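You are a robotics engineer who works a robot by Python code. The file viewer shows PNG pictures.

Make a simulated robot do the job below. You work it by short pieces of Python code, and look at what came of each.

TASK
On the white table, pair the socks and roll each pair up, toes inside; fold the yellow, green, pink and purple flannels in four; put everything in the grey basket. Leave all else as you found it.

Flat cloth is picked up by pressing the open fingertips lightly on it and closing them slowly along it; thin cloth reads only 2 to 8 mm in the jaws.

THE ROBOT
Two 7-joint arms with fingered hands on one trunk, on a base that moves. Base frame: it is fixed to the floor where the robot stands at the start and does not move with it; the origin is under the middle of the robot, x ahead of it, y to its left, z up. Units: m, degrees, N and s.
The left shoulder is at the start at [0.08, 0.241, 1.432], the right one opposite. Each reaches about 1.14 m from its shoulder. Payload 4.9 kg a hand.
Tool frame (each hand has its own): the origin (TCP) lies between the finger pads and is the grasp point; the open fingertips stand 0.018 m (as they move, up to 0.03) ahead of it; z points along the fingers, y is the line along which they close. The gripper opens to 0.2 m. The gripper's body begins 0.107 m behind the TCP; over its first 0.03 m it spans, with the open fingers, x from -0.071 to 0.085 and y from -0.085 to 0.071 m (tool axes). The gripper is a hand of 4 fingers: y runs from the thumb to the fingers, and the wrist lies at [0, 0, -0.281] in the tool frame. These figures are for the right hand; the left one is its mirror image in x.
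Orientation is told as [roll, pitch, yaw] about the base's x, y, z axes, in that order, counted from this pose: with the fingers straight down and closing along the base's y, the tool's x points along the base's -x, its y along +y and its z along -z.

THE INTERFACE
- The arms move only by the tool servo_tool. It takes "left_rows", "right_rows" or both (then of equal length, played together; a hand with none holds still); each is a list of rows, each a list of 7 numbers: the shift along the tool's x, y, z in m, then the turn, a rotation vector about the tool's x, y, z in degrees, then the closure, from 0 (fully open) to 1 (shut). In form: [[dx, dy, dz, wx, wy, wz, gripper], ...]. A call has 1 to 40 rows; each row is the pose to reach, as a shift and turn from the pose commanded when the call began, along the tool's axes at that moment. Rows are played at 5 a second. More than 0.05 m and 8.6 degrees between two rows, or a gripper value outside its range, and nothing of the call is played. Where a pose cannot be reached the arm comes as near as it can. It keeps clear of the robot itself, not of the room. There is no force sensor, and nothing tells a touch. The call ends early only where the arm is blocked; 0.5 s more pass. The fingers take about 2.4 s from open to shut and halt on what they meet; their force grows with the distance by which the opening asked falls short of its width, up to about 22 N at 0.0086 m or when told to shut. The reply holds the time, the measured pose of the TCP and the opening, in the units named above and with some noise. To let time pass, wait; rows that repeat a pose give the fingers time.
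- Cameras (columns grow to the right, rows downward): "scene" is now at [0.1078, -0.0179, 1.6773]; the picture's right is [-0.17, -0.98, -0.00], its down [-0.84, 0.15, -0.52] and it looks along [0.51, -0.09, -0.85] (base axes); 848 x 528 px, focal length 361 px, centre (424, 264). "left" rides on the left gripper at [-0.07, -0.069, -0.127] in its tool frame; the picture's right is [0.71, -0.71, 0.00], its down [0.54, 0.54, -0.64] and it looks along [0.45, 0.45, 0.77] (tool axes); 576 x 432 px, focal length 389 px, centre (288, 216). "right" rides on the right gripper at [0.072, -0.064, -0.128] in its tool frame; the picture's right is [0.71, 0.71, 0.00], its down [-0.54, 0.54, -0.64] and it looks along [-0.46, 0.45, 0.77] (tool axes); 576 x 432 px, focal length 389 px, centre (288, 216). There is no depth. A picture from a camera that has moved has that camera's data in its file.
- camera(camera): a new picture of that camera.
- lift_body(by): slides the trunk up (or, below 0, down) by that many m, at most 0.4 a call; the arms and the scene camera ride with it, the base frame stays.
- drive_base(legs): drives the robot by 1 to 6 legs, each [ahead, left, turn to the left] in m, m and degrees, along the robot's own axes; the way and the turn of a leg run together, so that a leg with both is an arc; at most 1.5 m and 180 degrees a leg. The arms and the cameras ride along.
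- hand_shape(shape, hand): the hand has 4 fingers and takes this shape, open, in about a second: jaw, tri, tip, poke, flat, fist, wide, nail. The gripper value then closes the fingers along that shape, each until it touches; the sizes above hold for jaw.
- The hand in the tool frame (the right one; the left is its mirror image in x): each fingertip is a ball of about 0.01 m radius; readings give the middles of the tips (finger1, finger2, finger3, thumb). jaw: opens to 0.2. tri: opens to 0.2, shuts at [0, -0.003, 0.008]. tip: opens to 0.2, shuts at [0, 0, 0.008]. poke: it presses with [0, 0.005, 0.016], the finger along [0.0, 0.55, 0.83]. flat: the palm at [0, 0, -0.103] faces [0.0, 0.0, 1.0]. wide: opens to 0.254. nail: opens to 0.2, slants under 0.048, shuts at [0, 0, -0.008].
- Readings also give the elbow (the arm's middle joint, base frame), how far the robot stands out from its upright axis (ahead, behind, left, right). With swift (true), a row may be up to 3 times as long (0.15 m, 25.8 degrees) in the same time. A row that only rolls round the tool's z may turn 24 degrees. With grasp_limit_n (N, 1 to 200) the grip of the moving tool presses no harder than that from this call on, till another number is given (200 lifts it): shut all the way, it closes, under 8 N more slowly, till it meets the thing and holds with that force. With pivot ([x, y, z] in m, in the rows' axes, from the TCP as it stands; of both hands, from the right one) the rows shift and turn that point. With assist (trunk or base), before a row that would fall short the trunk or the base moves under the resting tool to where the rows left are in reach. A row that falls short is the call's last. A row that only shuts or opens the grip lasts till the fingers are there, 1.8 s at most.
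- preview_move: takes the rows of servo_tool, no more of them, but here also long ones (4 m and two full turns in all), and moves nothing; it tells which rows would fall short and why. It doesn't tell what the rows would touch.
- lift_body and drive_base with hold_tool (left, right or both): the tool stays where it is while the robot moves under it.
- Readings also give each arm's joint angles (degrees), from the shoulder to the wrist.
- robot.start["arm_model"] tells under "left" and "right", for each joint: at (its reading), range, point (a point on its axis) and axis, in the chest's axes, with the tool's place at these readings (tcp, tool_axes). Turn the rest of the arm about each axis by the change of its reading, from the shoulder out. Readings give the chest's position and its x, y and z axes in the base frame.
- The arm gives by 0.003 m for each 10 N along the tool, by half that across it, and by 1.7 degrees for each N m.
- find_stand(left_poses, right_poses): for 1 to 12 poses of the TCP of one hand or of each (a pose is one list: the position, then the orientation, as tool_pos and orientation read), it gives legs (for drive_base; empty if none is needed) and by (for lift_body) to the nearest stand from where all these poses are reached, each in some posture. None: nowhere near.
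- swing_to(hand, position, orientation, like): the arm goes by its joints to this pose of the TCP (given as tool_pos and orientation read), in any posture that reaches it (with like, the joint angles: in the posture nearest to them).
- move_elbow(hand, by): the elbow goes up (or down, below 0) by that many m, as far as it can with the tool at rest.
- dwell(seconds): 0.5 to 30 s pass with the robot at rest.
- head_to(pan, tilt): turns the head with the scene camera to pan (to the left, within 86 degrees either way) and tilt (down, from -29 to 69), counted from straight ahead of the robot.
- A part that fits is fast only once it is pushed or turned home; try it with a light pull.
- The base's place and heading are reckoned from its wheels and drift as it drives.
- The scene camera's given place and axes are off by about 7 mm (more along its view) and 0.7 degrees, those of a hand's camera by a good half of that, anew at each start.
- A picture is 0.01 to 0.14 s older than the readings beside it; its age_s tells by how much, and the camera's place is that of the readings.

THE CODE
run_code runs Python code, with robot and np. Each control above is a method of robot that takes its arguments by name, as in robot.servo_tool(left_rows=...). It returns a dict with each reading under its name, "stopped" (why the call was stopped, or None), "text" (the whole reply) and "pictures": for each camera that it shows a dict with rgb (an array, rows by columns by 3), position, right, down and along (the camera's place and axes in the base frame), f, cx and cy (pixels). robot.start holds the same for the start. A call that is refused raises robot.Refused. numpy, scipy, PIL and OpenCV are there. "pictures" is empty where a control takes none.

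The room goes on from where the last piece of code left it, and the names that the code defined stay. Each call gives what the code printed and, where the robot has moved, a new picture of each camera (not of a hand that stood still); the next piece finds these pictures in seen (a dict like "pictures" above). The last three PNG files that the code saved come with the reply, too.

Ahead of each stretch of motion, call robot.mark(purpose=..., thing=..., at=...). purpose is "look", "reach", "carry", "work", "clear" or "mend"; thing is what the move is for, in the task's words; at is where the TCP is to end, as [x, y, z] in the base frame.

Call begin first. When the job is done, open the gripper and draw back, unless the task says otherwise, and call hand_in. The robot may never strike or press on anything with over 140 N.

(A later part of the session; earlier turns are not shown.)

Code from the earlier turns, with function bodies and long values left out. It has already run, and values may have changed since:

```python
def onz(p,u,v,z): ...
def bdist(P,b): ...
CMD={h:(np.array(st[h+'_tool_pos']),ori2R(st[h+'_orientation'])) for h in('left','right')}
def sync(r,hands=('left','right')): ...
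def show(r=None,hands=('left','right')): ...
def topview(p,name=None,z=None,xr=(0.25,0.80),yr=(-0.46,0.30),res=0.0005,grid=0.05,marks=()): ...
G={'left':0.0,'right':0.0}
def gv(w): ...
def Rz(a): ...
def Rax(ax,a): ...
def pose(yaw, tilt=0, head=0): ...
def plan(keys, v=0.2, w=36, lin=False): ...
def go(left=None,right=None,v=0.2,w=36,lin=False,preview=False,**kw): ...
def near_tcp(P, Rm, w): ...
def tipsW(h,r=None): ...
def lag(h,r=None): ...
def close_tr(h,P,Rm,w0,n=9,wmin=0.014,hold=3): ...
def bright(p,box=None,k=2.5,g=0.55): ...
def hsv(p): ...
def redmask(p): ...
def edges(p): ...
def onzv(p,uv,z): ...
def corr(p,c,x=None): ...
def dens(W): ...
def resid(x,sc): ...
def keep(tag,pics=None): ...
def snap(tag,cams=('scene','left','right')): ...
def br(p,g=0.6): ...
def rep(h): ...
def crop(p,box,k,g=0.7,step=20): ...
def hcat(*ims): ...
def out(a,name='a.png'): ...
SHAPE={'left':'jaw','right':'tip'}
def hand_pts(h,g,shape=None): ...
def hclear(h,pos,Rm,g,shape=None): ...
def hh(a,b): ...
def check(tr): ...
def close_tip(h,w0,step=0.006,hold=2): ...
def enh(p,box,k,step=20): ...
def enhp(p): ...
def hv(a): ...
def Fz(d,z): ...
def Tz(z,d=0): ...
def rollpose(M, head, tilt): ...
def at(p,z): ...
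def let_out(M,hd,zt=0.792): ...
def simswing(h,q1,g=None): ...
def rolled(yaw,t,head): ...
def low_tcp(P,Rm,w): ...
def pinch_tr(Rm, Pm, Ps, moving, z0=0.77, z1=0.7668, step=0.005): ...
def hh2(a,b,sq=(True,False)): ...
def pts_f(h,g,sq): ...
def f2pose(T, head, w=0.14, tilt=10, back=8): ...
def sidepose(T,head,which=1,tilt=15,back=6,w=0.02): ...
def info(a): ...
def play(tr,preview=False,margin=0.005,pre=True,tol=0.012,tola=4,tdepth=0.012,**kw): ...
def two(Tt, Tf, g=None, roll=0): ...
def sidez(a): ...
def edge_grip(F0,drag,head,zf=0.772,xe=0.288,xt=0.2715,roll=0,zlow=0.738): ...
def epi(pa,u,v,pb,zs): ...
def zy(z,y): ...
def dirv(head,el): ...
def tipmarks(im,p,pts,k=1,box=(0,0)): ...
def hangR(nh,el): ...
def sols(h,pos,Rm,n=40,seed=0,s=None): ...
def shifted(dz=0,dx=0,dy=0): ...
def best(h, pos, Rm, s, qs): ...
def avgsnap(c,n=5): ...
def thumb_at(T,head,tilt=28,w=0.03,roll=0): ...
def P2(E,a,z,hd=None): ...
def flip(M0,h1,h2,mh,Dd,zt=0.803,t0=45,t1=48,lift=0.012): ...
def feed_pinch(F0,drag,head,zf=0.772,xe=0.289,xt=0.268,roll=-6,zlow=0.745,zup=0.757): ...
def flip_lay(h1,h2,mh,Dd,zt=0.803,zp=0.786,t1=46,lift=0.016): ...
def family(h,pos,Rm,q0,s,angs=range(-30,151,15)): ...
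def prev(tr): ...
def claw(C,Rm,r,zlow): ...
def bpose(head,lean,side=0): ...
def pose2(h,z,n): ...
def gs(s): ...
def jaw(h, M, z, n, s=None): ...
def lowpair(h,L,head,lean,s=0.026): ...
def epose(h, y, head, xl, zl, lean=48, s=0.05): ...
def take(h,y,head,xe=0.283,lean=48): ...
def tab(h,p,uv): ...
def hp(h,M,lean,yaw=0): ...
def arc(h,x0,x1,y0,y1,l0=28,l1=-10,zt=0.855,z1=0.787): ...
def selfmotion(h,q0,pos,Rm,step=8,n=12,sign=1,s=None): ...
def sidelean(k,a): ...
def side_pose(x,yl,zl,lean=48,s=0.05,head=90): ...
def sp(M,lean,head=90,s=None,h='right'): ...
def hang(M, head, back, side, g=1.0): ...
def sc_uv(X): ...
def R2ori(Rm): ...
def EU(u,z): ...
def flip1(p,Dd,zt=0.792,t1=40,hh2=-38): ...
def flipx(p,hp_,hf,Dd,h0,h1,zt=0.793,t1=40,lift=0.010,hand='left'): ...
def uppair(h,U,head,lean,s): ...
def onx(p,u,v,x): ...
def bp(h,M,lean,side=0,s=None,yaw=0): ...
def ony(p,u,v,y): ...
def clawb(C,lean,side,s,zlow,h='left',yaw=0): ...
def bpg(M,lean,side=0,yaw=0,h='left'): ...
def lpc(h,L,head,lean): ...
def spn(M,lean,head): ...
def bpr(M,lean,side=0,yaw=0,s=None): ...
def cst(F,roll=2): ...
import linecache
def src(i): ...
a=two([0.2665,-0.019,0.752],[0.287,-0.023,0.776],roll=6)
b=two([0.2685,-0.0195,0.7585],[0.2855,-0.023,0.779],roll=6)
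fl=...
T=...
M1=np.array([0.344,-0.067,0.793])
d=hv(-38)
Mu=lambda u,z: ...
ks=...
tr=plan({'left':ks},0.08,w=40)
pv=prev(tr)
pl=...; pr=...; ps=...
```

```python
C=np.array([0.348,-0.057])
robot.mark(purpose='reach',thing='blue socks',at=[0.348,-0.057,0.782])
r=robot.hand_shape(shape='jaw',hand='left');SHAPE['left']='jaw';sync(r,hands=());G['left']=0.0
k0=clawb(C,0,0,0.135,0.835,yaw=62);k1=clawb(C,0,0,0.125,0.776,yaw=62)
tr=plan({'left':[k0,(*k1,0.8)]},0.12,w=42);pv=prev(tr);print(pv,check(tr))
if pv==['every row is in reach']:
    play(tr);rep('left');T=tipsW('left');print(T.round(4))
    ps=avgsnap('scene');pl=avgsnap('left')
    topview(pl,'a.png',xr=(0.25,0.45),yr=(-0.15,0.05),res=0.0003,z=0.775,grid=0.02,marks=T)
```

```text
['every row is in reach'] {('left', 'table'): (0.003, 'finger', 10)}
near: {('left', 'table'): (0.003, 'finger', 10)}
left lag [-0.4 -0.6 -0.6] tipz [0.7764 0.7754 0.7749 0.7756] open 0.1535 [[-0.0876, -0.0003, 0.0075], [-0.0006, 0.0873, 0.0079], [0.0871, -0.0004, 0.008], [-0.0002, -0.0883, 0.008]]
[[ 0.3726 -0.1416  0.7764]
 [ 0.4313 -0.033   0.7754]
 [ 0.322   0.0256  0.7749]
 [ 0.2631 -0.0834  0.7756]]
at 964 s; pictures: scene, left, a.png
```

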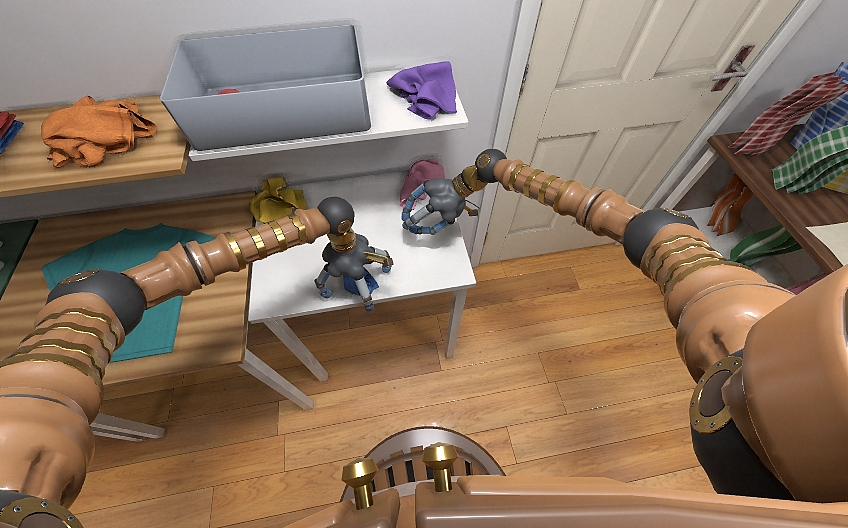

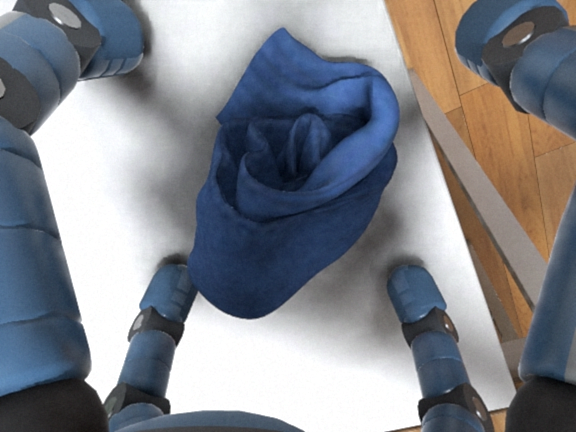

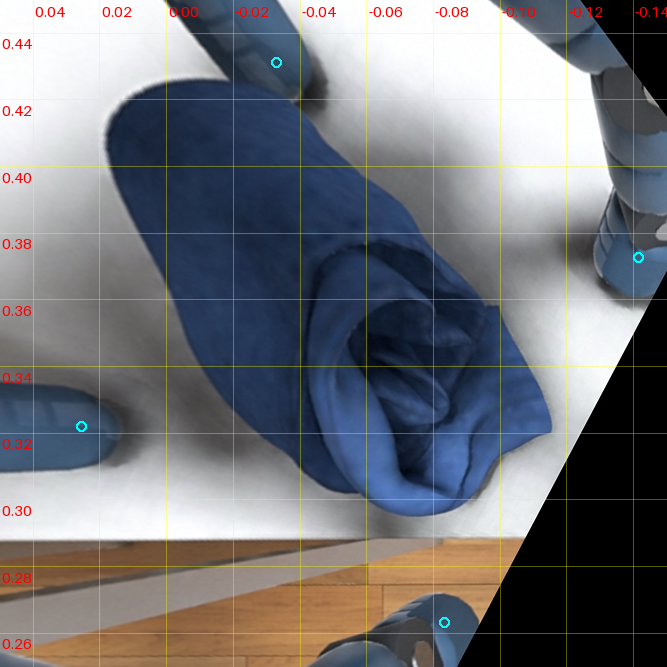

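```python
C=np.array([0.346,-0.058])
k2=clawb(C,0,0,0.08,0.7742,yaw=62);k3=clawb(C,0,0,0.040,0.7742,yaw=62)
robot.mark(purpose='carry',thing='blue socks',at=[0.35,-0.06,0.86])
go(left=[(*k2,1.0),(*k3,1.2),(None,None,None,0.4)],grasp_limit_n=8,v=0.1)
rep('left');pl0=avgsnap('left')
P,Rm=CMD['left']
go(left=[(P+[0,0,0.02],Rm,None,0.6),(P+[0.005,0,0.08],Rm,None,0.6)],v=0.12)
rep('left');T=tipsW('left');print(T.round(4))
ps=avgsnap('scene');pl=avgsnap('left');pr=avgsnap('right')
out(hcat(bright(pl0,None,1.3,0.6),bright(pl,None,1.3,0.6)),'a.png');out(bright(pr,(300,0,576,330),2.5,0.6),'b.png')
```

```text
near: {('left', 'table'): (0.001, 'finger', 4)}
left lag [-0.3  0.   0.1] tipz [0.7789 0.7783 0.7785 0.7772] open 0.0403 [[-0.0227, -0.0005, 0.0036], [0.0004, 0.0213, 0.004], [0.0219, 0.0, 0.0036], [-0.0009, -0.024, 0.0051]]
near: {('left', 'table'): (0.004, 'finger', 0)}
left lag [-0.5  0.7  0. ] tipz [0.8539 0.8557 0.855  0.8543] open 0.0347 [[-0.0258, 0.0002, 0.0085], [-0.0001, 0.0265, 0.0065], [0.0259, -0.0006, 0.007], [0.0002, -0.026, 0.0079]]
[[ 0.3582 -0.082   0.8539]
 [ 0.3759 -0.0498  0.8557]
 [ 0.3425 -0.0327  0.855 ]
 [ 0.3256 -0.0647  0.8543]]
at 971 s; pictures: scene, left, a.png, b.png
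```

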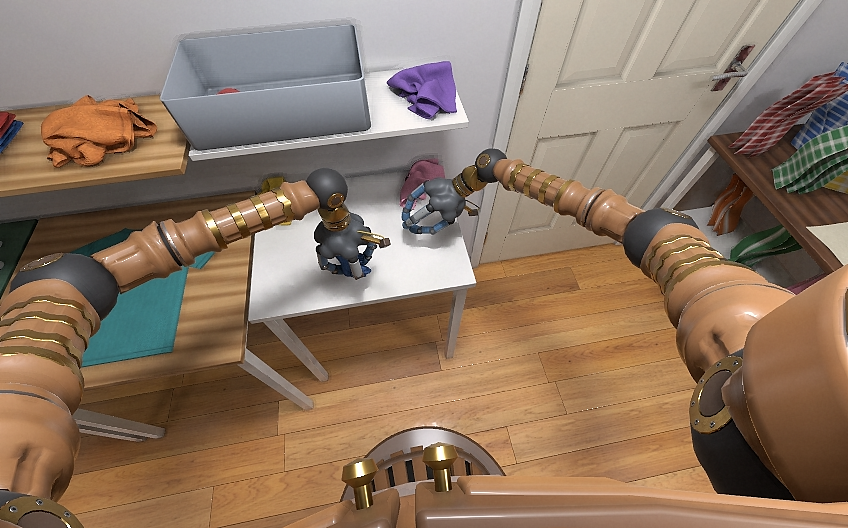

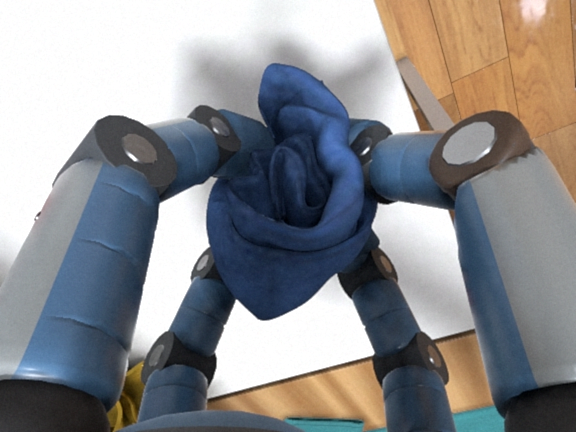

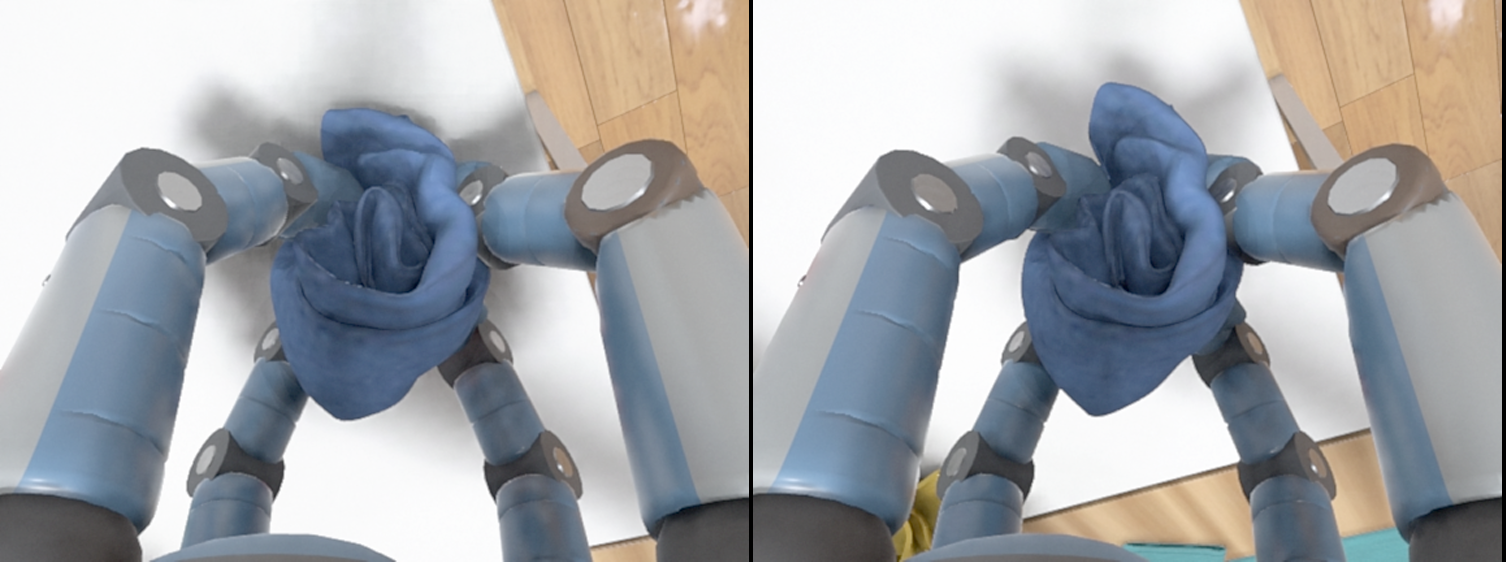

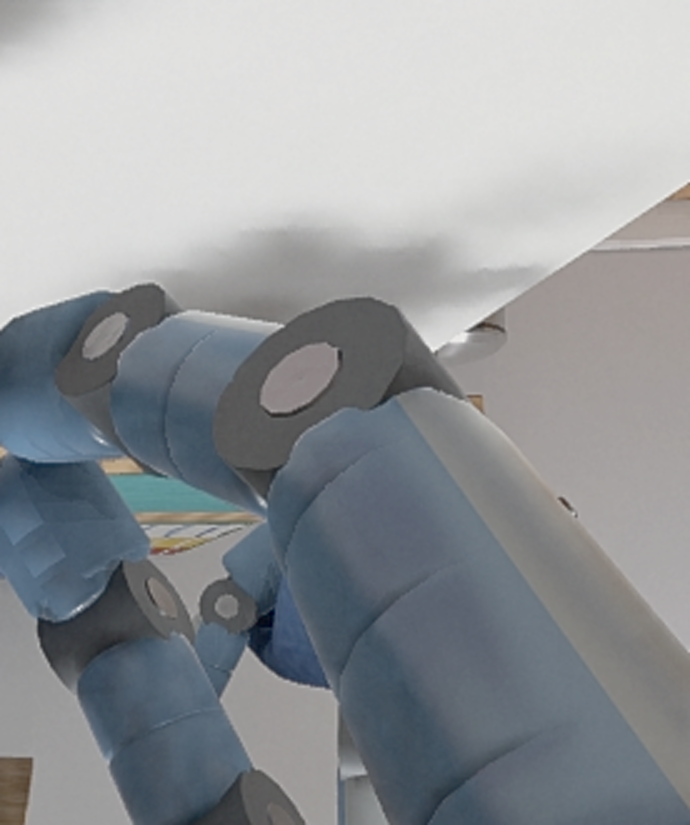

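```python
kf=clawb([0.646,-0.100],4,6,0.04,1.1405)
ks=[bpg([0.385,-0.065,1.05],8,3,40),bpg([0.42,-0.07,1.25],16,6,15),bpg([0.51,-0.075,1.325],18,6,0),bpg([0.625,-0.082,1.31],15,6),bpg([0.645,-0.095,1.21],8,6),(kf[0],kf[1],None)]
ko=clawb([0.646,-0.087],4,6,0.09,1.1405);ku=clawb([0.644,-0.078],9,6,0.10,1.23)
tr=plan({'left':ks+[(*ko,0.9),ku]},0.2);print(prev(tr),check(tr))
robot.mark(purpose='carry',thing='blue socks',at=[float(x) for x in kf[0]])
tr=plan({'left':ks},0.2);pv=prev(tr);print(pv,check(tr))
if pv==['every row is in reach']:
    play(tr,margin=0.002);rep('left')
    pl=avgsnap('left');out(bright(pl,None,1.5,0.6),'a.png')
```

```text
['every row is in reach'] {('left', 'shelf'): (0.004, 'finger', 23), ('left', 'bF'): (0.012, 'cam', 21), ('left', 'bR'): (0.003, 'finger', 22)}
['every row is in reach'] {('left', 'shelf'): (0.005, 'finger', 21), ('left', 'bF'): (0.012, 'cam', 21), ('left', 'bR'): (0.004, 'finger', 21)}
near: {('left', 'shelf'): (0.005, 'finger', 21), ('left', 'bF'): (0.012, 'cam', 21), ('left', 'bR'): (0.004, 'finger', 21)}
left lag [ 0.8  0.5 -0.2] tipz [1.1443 1.1465 1.1439 1.1407] open 0.0343 [[-0.0266, 0.0002, 0.0083], [0.0002, 0.0257, 0.0084], [0.0259, -0.0006, 0.007], [0.0002, -0.026, 0.0079]]
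at 977 s; pictures: scene, left, a.png
```

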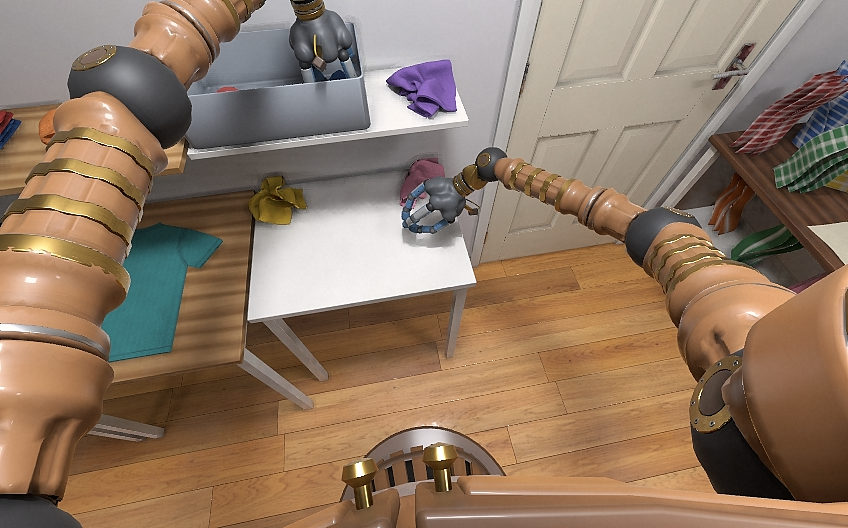

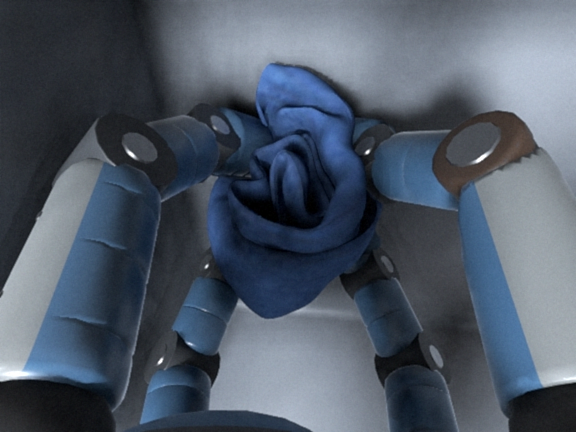

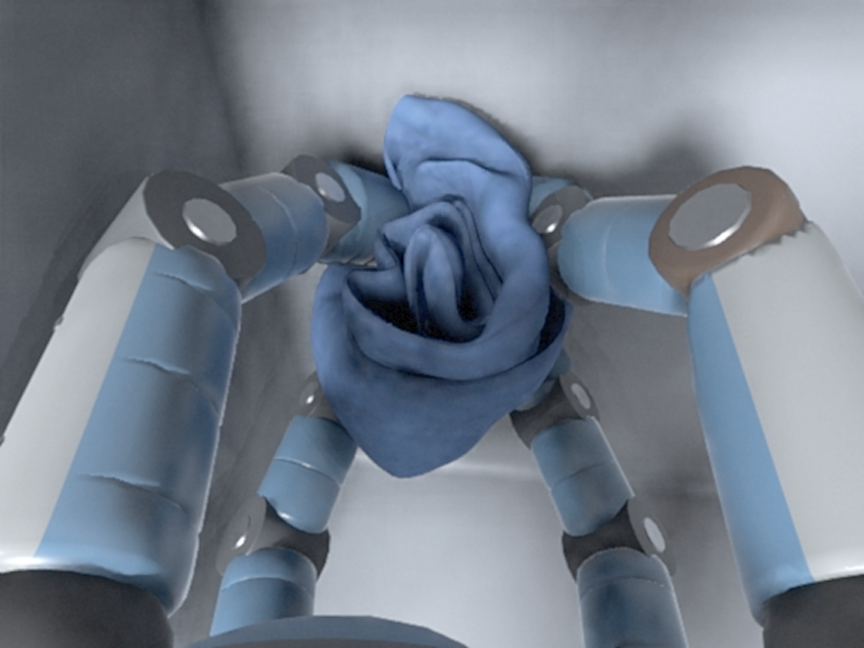

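```python
print(CMD['left'][0], G)
ko=clawb([0.646,-0.087],4,6,0.09,1.1405);km=clawb([0.646,-0.082],5,6,0.10,1.17);ku=clawb([0.642,-0.076],10,6,0.10,1.27)
robot.mark(purpose='clear',thing='blue socks',at=[float(x) for x in ku[0]])
tr=plan({'left':[(*ko,1.2),(*km,0.7),ku]},0.15);pv=prev(tr);print(pv,check(tr))
if pv==['every row is in reach']:
    play(tr,margin=0.001,grasp_limit_n=200);rep('left')
    pl=avgsnap('left');out(bright(pl,None,1.5,0.6),'a.png')
    topview(pl,'b.png',z=1.145,xr=(0.53,0.78),yr=(-0.18,0.12),res=0.0004,grid=0.02)
```

```text
[ 0.6454 -0.0992  1.1519] {'left': 0.8171572875253811, 'right': 0.9444365081389595}
['every row is in reach'] {('left', 'shelf'): (0.004, 'finger', 2), ('left', 'bF'): (0.012, 'cam', 0), ('left', 'bR'): (0.005, 'finger', 0)}
near: {('left', 'shelf'): (0.004, 'finger', 2), ('left', 'bF'): (0.012, 'cam', 0), ('left', 'bR'): (0.005, 'finger', 0)}
left lag [ 0.3  0.8 -0.9] tipz [1.2791 1.2956 1.2862 1.2687] open 0.1214 [[-0.0702, 0.0, 0.0086], [-0.0008, 0.0701, 0.0089], [0.0697, -0.0002, 0.008], [0.0, -0.0708, 0.0085]]
at 980 s; pictures: scene, left, a.png, b.png
```

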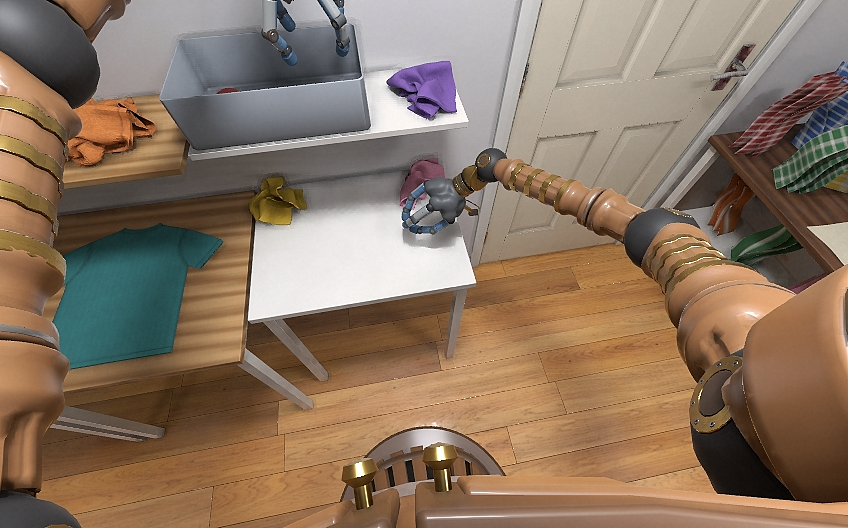

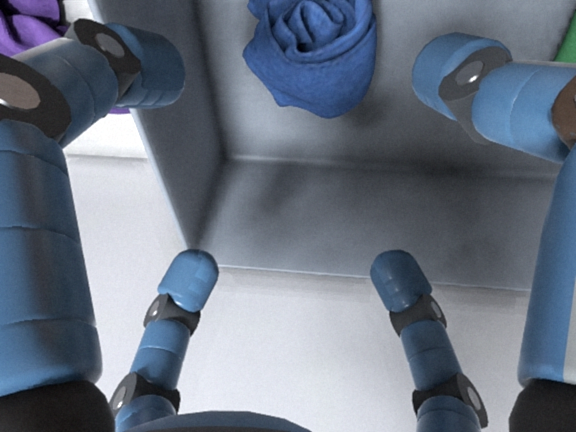

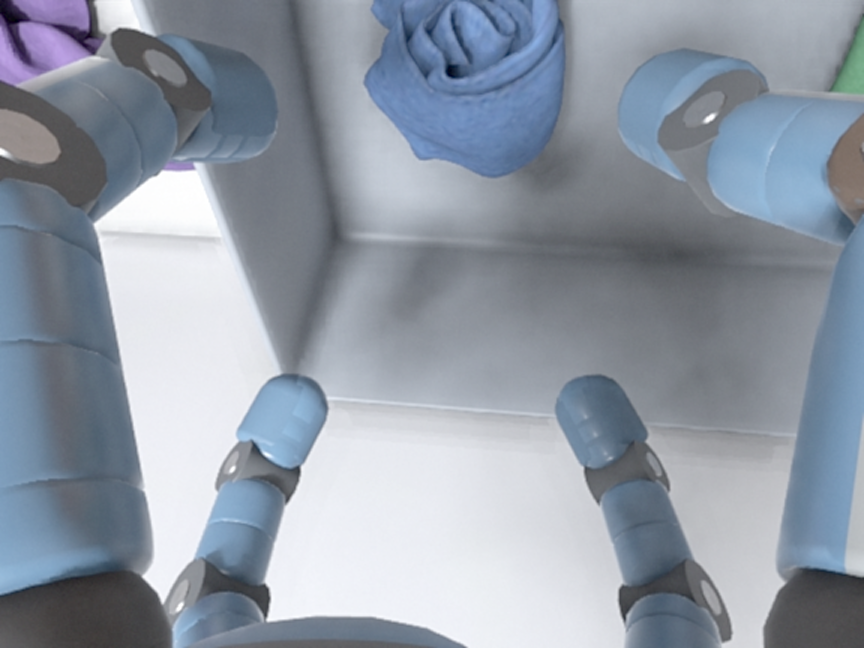

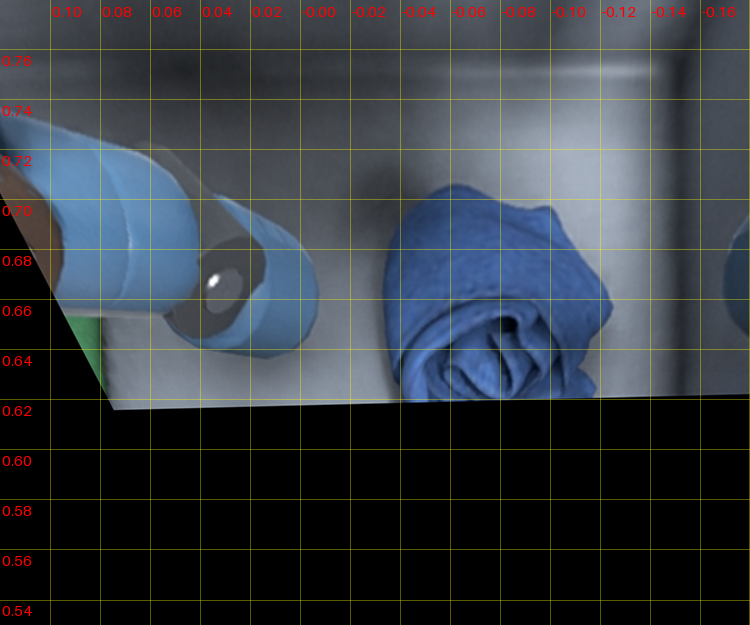

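```python
idx=[i for i in range(1,345) if 'code%d'%i in linecache.cache and ('green' in src(i))]
print(idx)
ps=avgsnap('scene',8)
out(hcat(crop(ps,(240,165,320,235),8,0.7,10),crop(ps,(380,50,470,130),7,0.7,10)),'a.png')
topview(ps,'b.png',z=0.77,xr=(0.25,0.80),yr=(-0.42,0.28),res=0.0007)
```

```text
[80, 89, 90, 92, 105, 114, 125, 203, 204, 205, 206, 208, 209, 214, 215, 216, 217, 218, 219, 220, 225, 226, 243, 274, 276, 277, 285]
at 980 s; pictures: a.png, b.png
```

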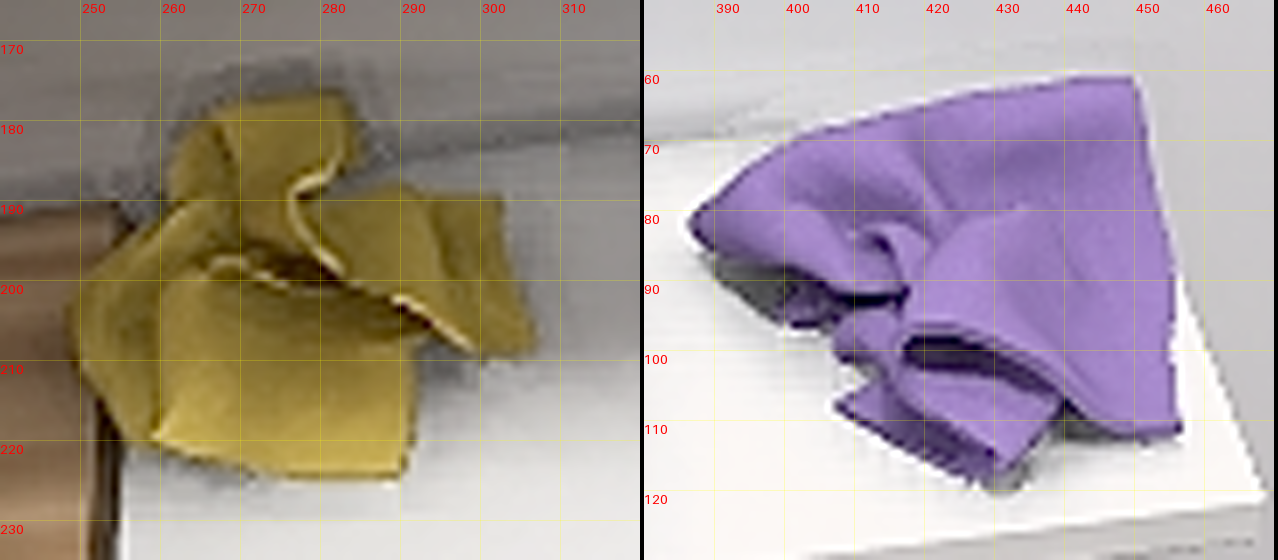

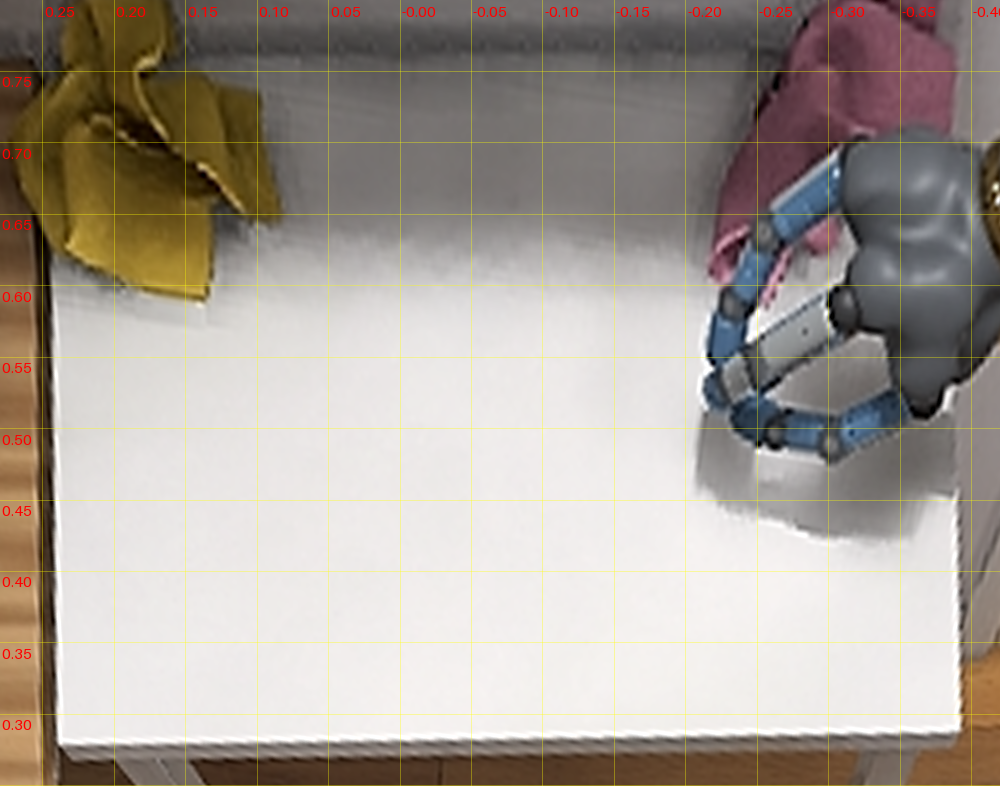

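```python
kA=lowpair('left',[0.545,0.135,0.835],8,42,0.030)
ks=[bp('left',[0.60,-0.06,1.305],14,4,s=0.08),bp('left',[0.46,0.0,1.29],22,0,s=0.05),bp('left',[0.42,0.07,1.05],32,0,s=0.035),lowpair('left',[0.47,0.115,0.885],6,42,0.030),kA]
robot.mark(purpose='reach',thing='yellow flannel',at=[0.62,0.165,0.785])
tr=plan({'left':ks},0.22);pv=prev(tr);print(pv,check(tr))
if pv==['every row is in reach']:
    play(tr);rep('left')
    pl=avgsnap('left');ps=avgsnap('scene');out(crop(pl,(0,0,576,432),2.2,0.55,40),'a.png')
```

```text
['every row is in reach'] {}
left lag [ 1.2 -1.1 -1.7] tipz [0.8312 0.8514 0.8516 0.831 ] open 0.0224 [[-0.0209, 0.0001, 0.0083], [0.001, 0.0205, 0.008], [0.0221, 0.0003, 0.008], [-0.0004, -0.0206, 0.0082]]
at 985 s; pictures: scene, left, a.png
```

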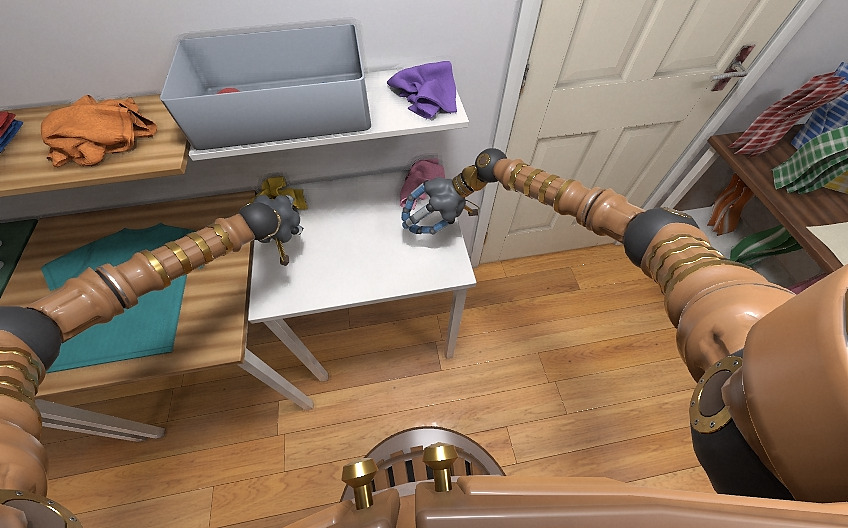

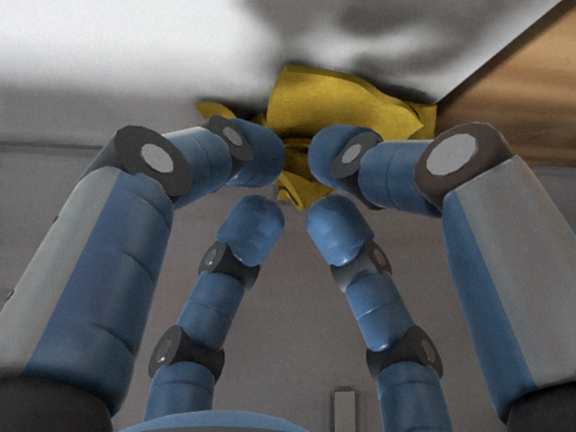

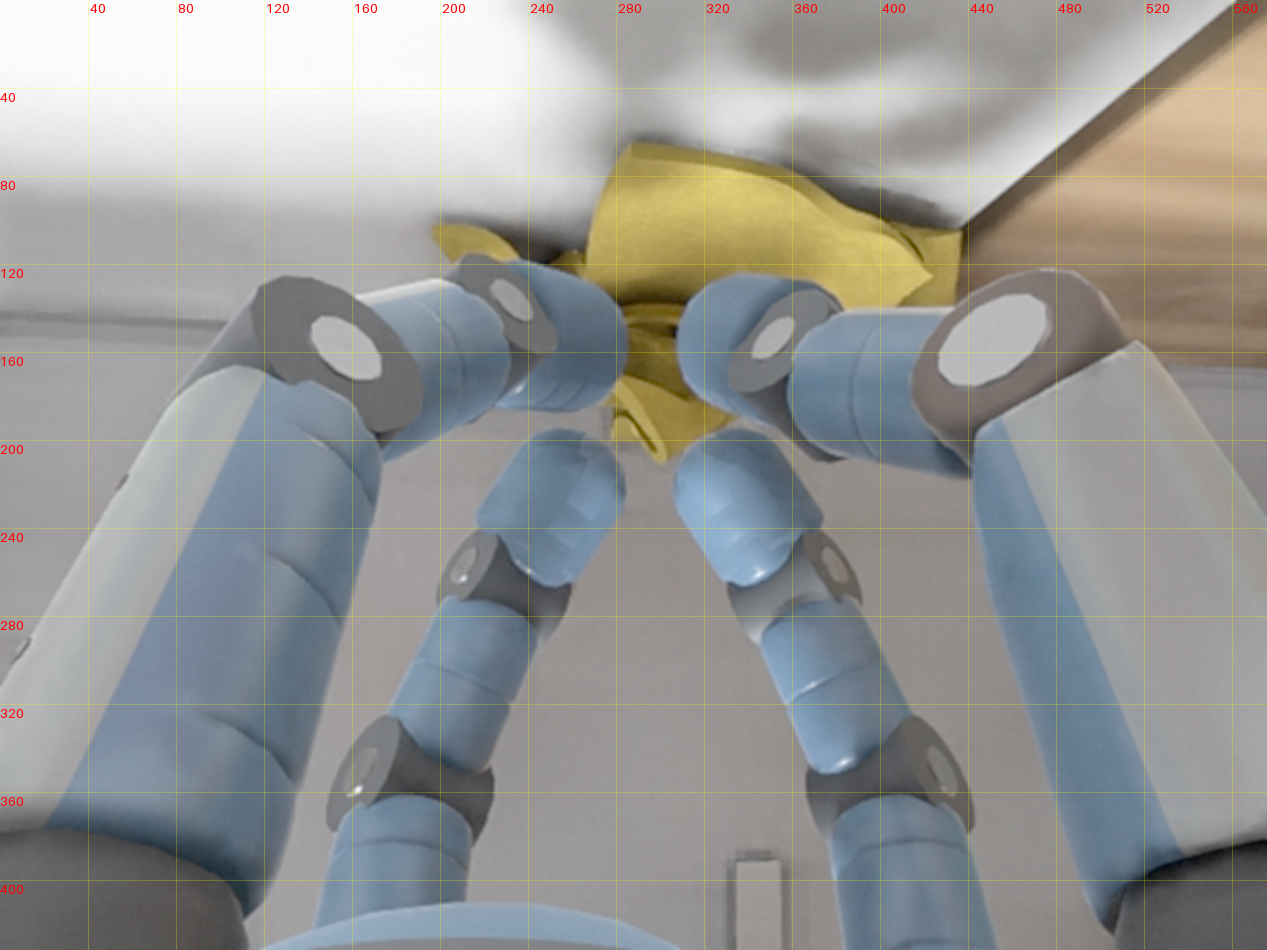

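```python
print(onz(pl,287,66,0.765).round(3),onz(pl,360,77,0.765).round(3),onz(pl,267,110,0.77).round(3))
L0=np.array([0.620,0.164,0.7745])
ks=[(*lowpair('left',L0+[-0.006,0,0.024],8,42,0.028),0.6),(*lowpair('left',L0,8,42,0.028),0.6)]
dr=[lowpair('left',L0+[-0.04,-0.03,0],8,40,0.028),lowpair('left',[0.45,0.02,0.7745],8,34,0.028),lowpair('left',[0.345,-0.095,0.7745],8,32,0.028)]
tr=plan({'left':ks+dr},0.09);pv=prev(tr);print(pv,check(tr))
if pv==['every row is in reach']:
    go(left=ks,v=0.12);rep('left')
    robot.mark(purpose='work',thing='yellow flannel',at=[0.345,-0.095,0.785])
    go(left=dr,v=0.1);rep('left')
    pl=avgsnap('left');ps=avgsnap('scene')
    topview(ps,'b.png',z=0.77,xr=(0.25,0.80),yr=(-0.32,0.28),res=0.0006)
```

```text
[0.598 0.137 0.765] [0.604 0.181 0.765] [0.648 0.131 0.77 ]
['every row is in reach'] {('left', 'table'): (-0.001, 'finger', 11)}
near: {('left', 'table'): (-0.0, 'finger', 6)}
left lag [ 1.7 -1.5  0.4] tipz [0.7747 0.7914 0.7915 0.7737] open 0.0195 [[-0.0189, 0.001, 0.0067], [0.0001, 0.0206, 0.0088], [0.0206, -0.0002, 0.0082], [-0.0003, -0.0175, 0.0078]]
near: {('left', 'table'): (-0.001, 'finger', 3)}
left lag [ 1.7 -1.2  1.5] tipz [0.7737 0.788  0.7884 0.7739] open 0.0205 [[-0.0194, 0.0003, 0.0081], [0.0001, 0.0206, 0.0088], [0.0206, -0.0002, 0.0082], [0.0003, -0.0201, 0.0075]]
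at 992 s; pictures: scene, left, b.png
```

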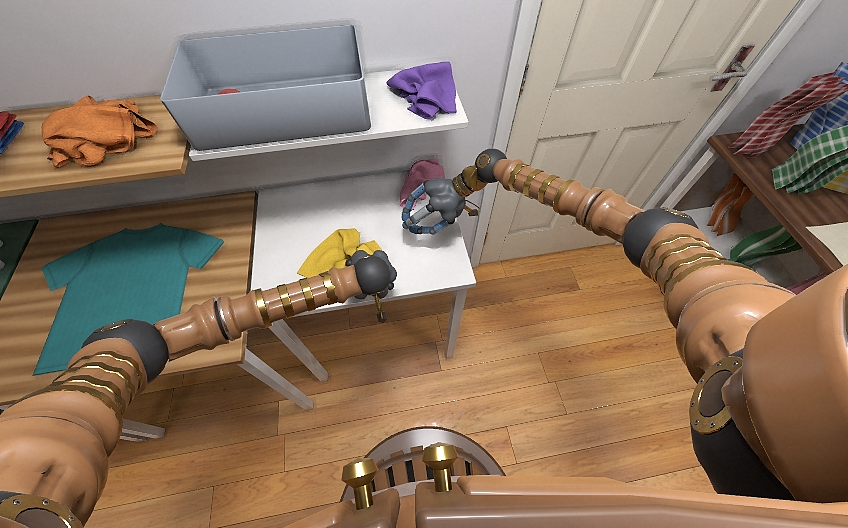

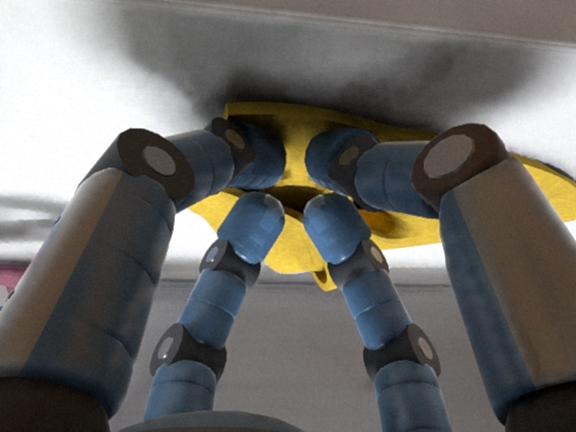

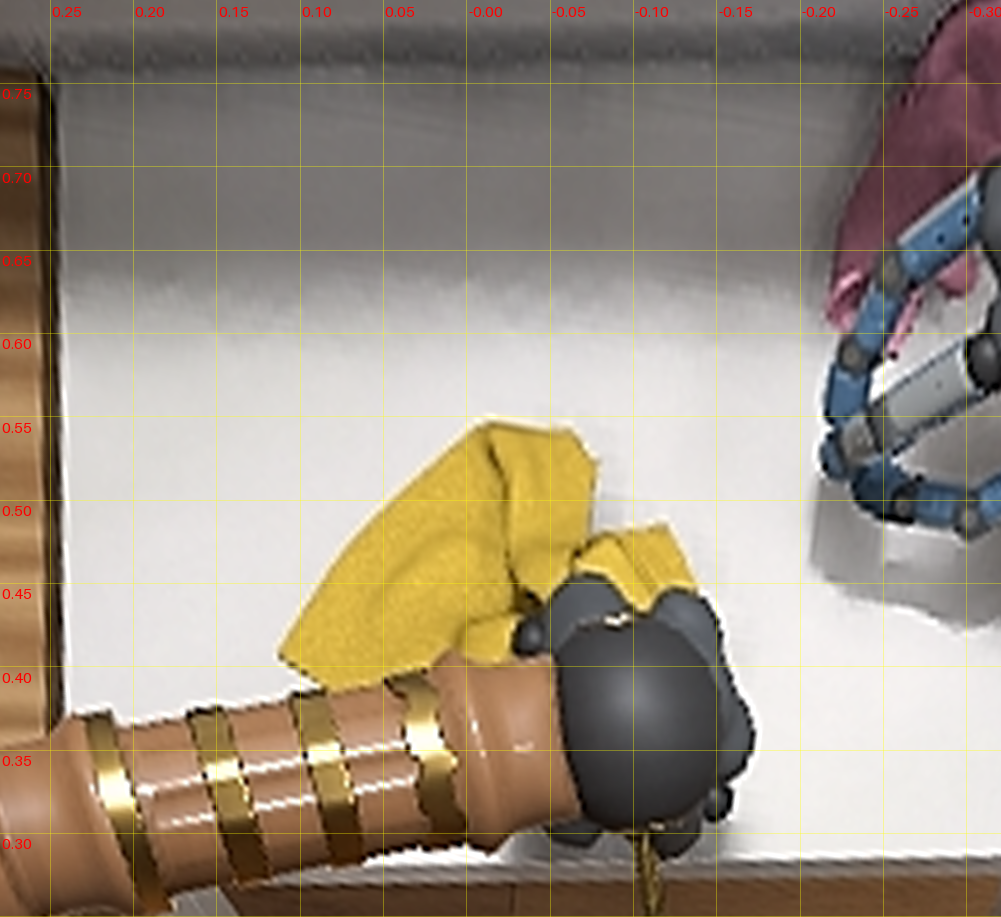

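```python
dr=[lowpair('left',[0.318,-0.165,0.7745],4,32,0.028),lowpair('left',[0.292,-0.255,0.7745],0,32,0.028)]
off=[(*lowpair('left',[0.290,-0.253,0.80],0,32,0.028),0.4),lowpair('left',[0.30,-0.06,0.83],-8,32,0.028)]
tr=plan({'left':dr+off},0.1);pv=prev(tr);print(pv,check(tr))
if pv==['every row is in reach']:
    go(left=dr,v=0.1);go(left=off,v=0.2);rep('left')
    pl=avgsnap('left');ps=avgsnap('scene')
    topview(ps,'b.png',z=0.767,xr=(0.2,0.60),yr=(-0.40,0.15),res=0.0005)
```

```text
['every row is in reach'] {('left', 'table'): (-0.001, 'finger', 0)}
near: {('left', 'table'): (-0.001, 'finger', 0)}
near: {('left', 'table'): (0.009, 'finger', 0)}
left lag [ 0.2 -0.1 -0.7] tipz [0.8275 0.8413 0.8415 0.8264] open 0.0191 [[-0.0188, 0.0006, 0.008], [-0.0003, 0.0192, 0.0081], [0.0206, -0.0002, 0.0082], [-0.0004, -0.0195, 0.0083]]
at 997 s; pictures: scene, left, b.png
```

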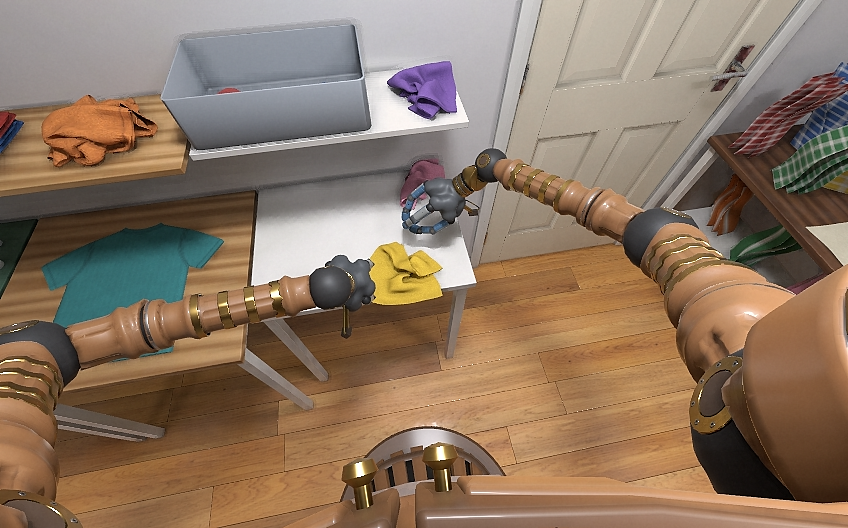

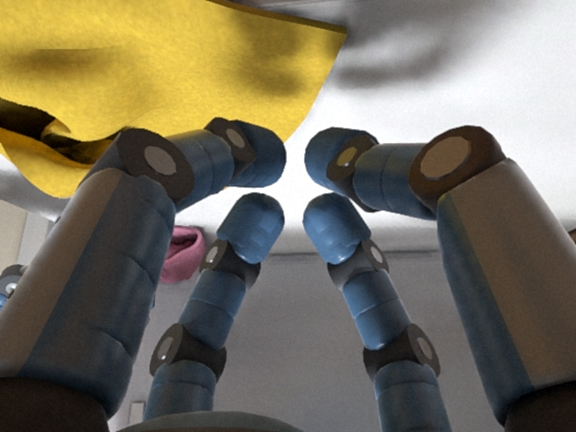

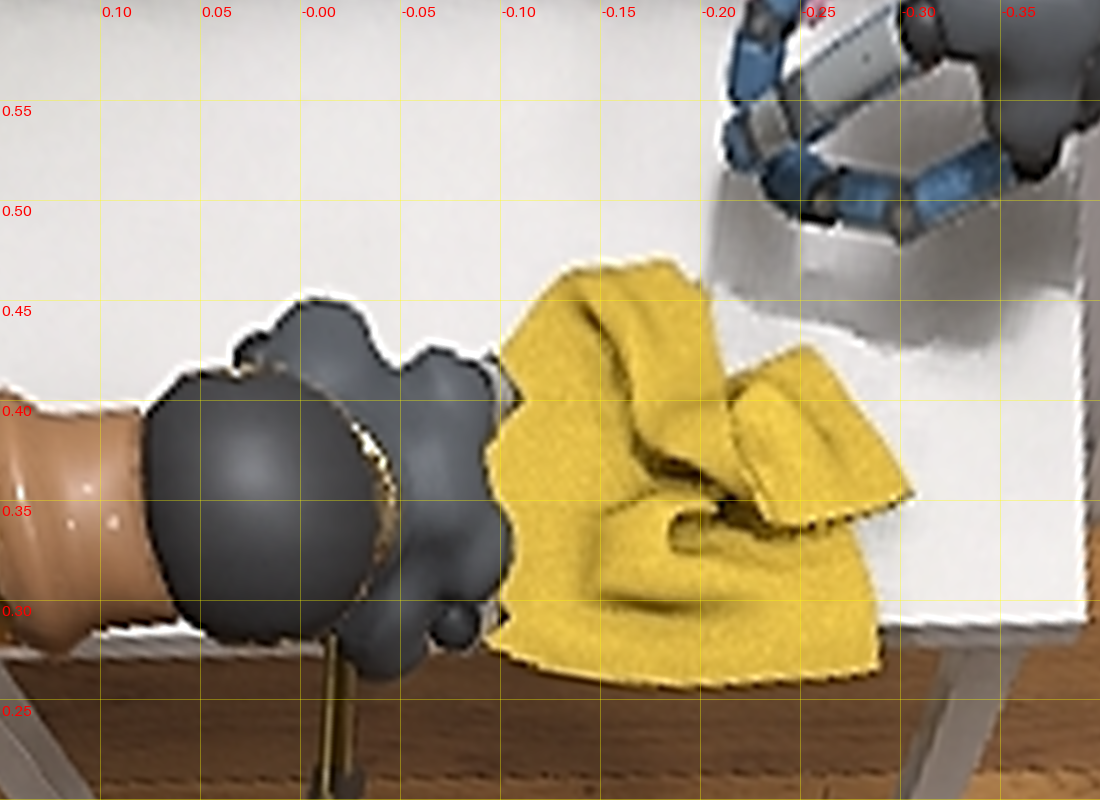

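```python
cL=onz(pl,346,30,0.765);print(cL.round(3),onz(pl,215,0,0.765).round(3),onz(pl,287,143,0.765).round(3))
La=np.array([cL[0]+0.036,cL[1]-0.040,0.7745]);Lb=np.array([0.292,La[1]+0.006,0.7745])
Ra=np.array([0.303,-0.264,0.7745]);Rb=np.array([0.292,-0.265,0.7745])
L_=[(*lowpair('left',La+[-0.01,0.01,0.05],-12,32,0.028),0.5),(*lowpair('left',La+[0,0,0.025],-14,32,0.028),0.4),(*lowpair('left',La,-14,32,0.028),0.5),(*lowpair('left',Lb,-14,32,0.028),0.9)]
R_=[lowpair('right',[0.38,-0.275,0.85],45,38,0.026),lowpair('right',Ra+[0,0,0.025],16,32,0.028),lowpair('right',Ra,16,32,0.028),lowpair('right',Rb,16,32,0.028)]
L2=[(*lowpair('left',Lb+[-0.006,0,0.019],-14,33,0.03),0.5),lowpair('left',[0.235,Lb[1]+0.01,0.79],-14,42,0.045),epose('left',Lb[1]+0.014,-15,0.222,0.742)]
R2=[(*lowpair('right',Rb+[-0.006,0,0.019],16,33,0.03),0.5),lowpair('right',[0.235,-0.272,0.79],15,42,0.045),epose('right',-0.274,15,0.222,0.742)]
robot.mark(purpose='work',thing='yellow flannel',at=[float(x) for x in Lb])
tr=plan({'left':L_+L2,'right':R_+R2},0.15);pv=prev(tr);print(pv,check(tr))
if pv==['every row is in reach']:
    play(tr)
    for h in('left','right'): rep(h)
    pl=avgsnap('left');pr=avgsnap('right');ps=avgsnap('scene')
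    topview(ps,'b.png',z=0.765,xr=(0.2,0.60),yr=(-0.40,0.15),res=0.0005)
    out(hcat(crop(pl,(100,60,480,340),2,0.6,40),crop(pr,(100,60,480,340),2,0.6,40)),'a.png')
```

```text
[ 0.302 -0.037  0.765] [ 0.279 -0.09   0.765] [ 0.403 -0.078  0.765]
['every row is in reach'] {('left', 'table'): (-0.001, 'finger', 13), ('right', 'table'): (-0.001, 'finger', 13)}
near: {('left', 'table'): (-0.001, 'finger', 13), ('right', 'table'): (-0.001, 'finger', 13)}
left lag [ 0.2  0.3 -0.7] tipz [0.7415 0.7782 0.778  0.7414] open 0.0505 [[-0.0357, 0.0003, 0.0079], [-0.0003, 0.0343, 0.0074], [0.0352, -0.0002, 0.0081], [-0.0004, -0.0346, 0.0079]]
right lag [ 0.1  1.4 -0.4] tipz [0.7413 0.7791 0.7783 0.7425] open 0.0508 [[0.035, -0.0007, 0.0082], [-0.0004, 0.0357, 0.0081], [-0.0353, -0.0001, 0.0084], [-0.0002, -0.0343, 0.0076]]
at 1003 s; pictures: scene, right, left, b.png, a.png
```

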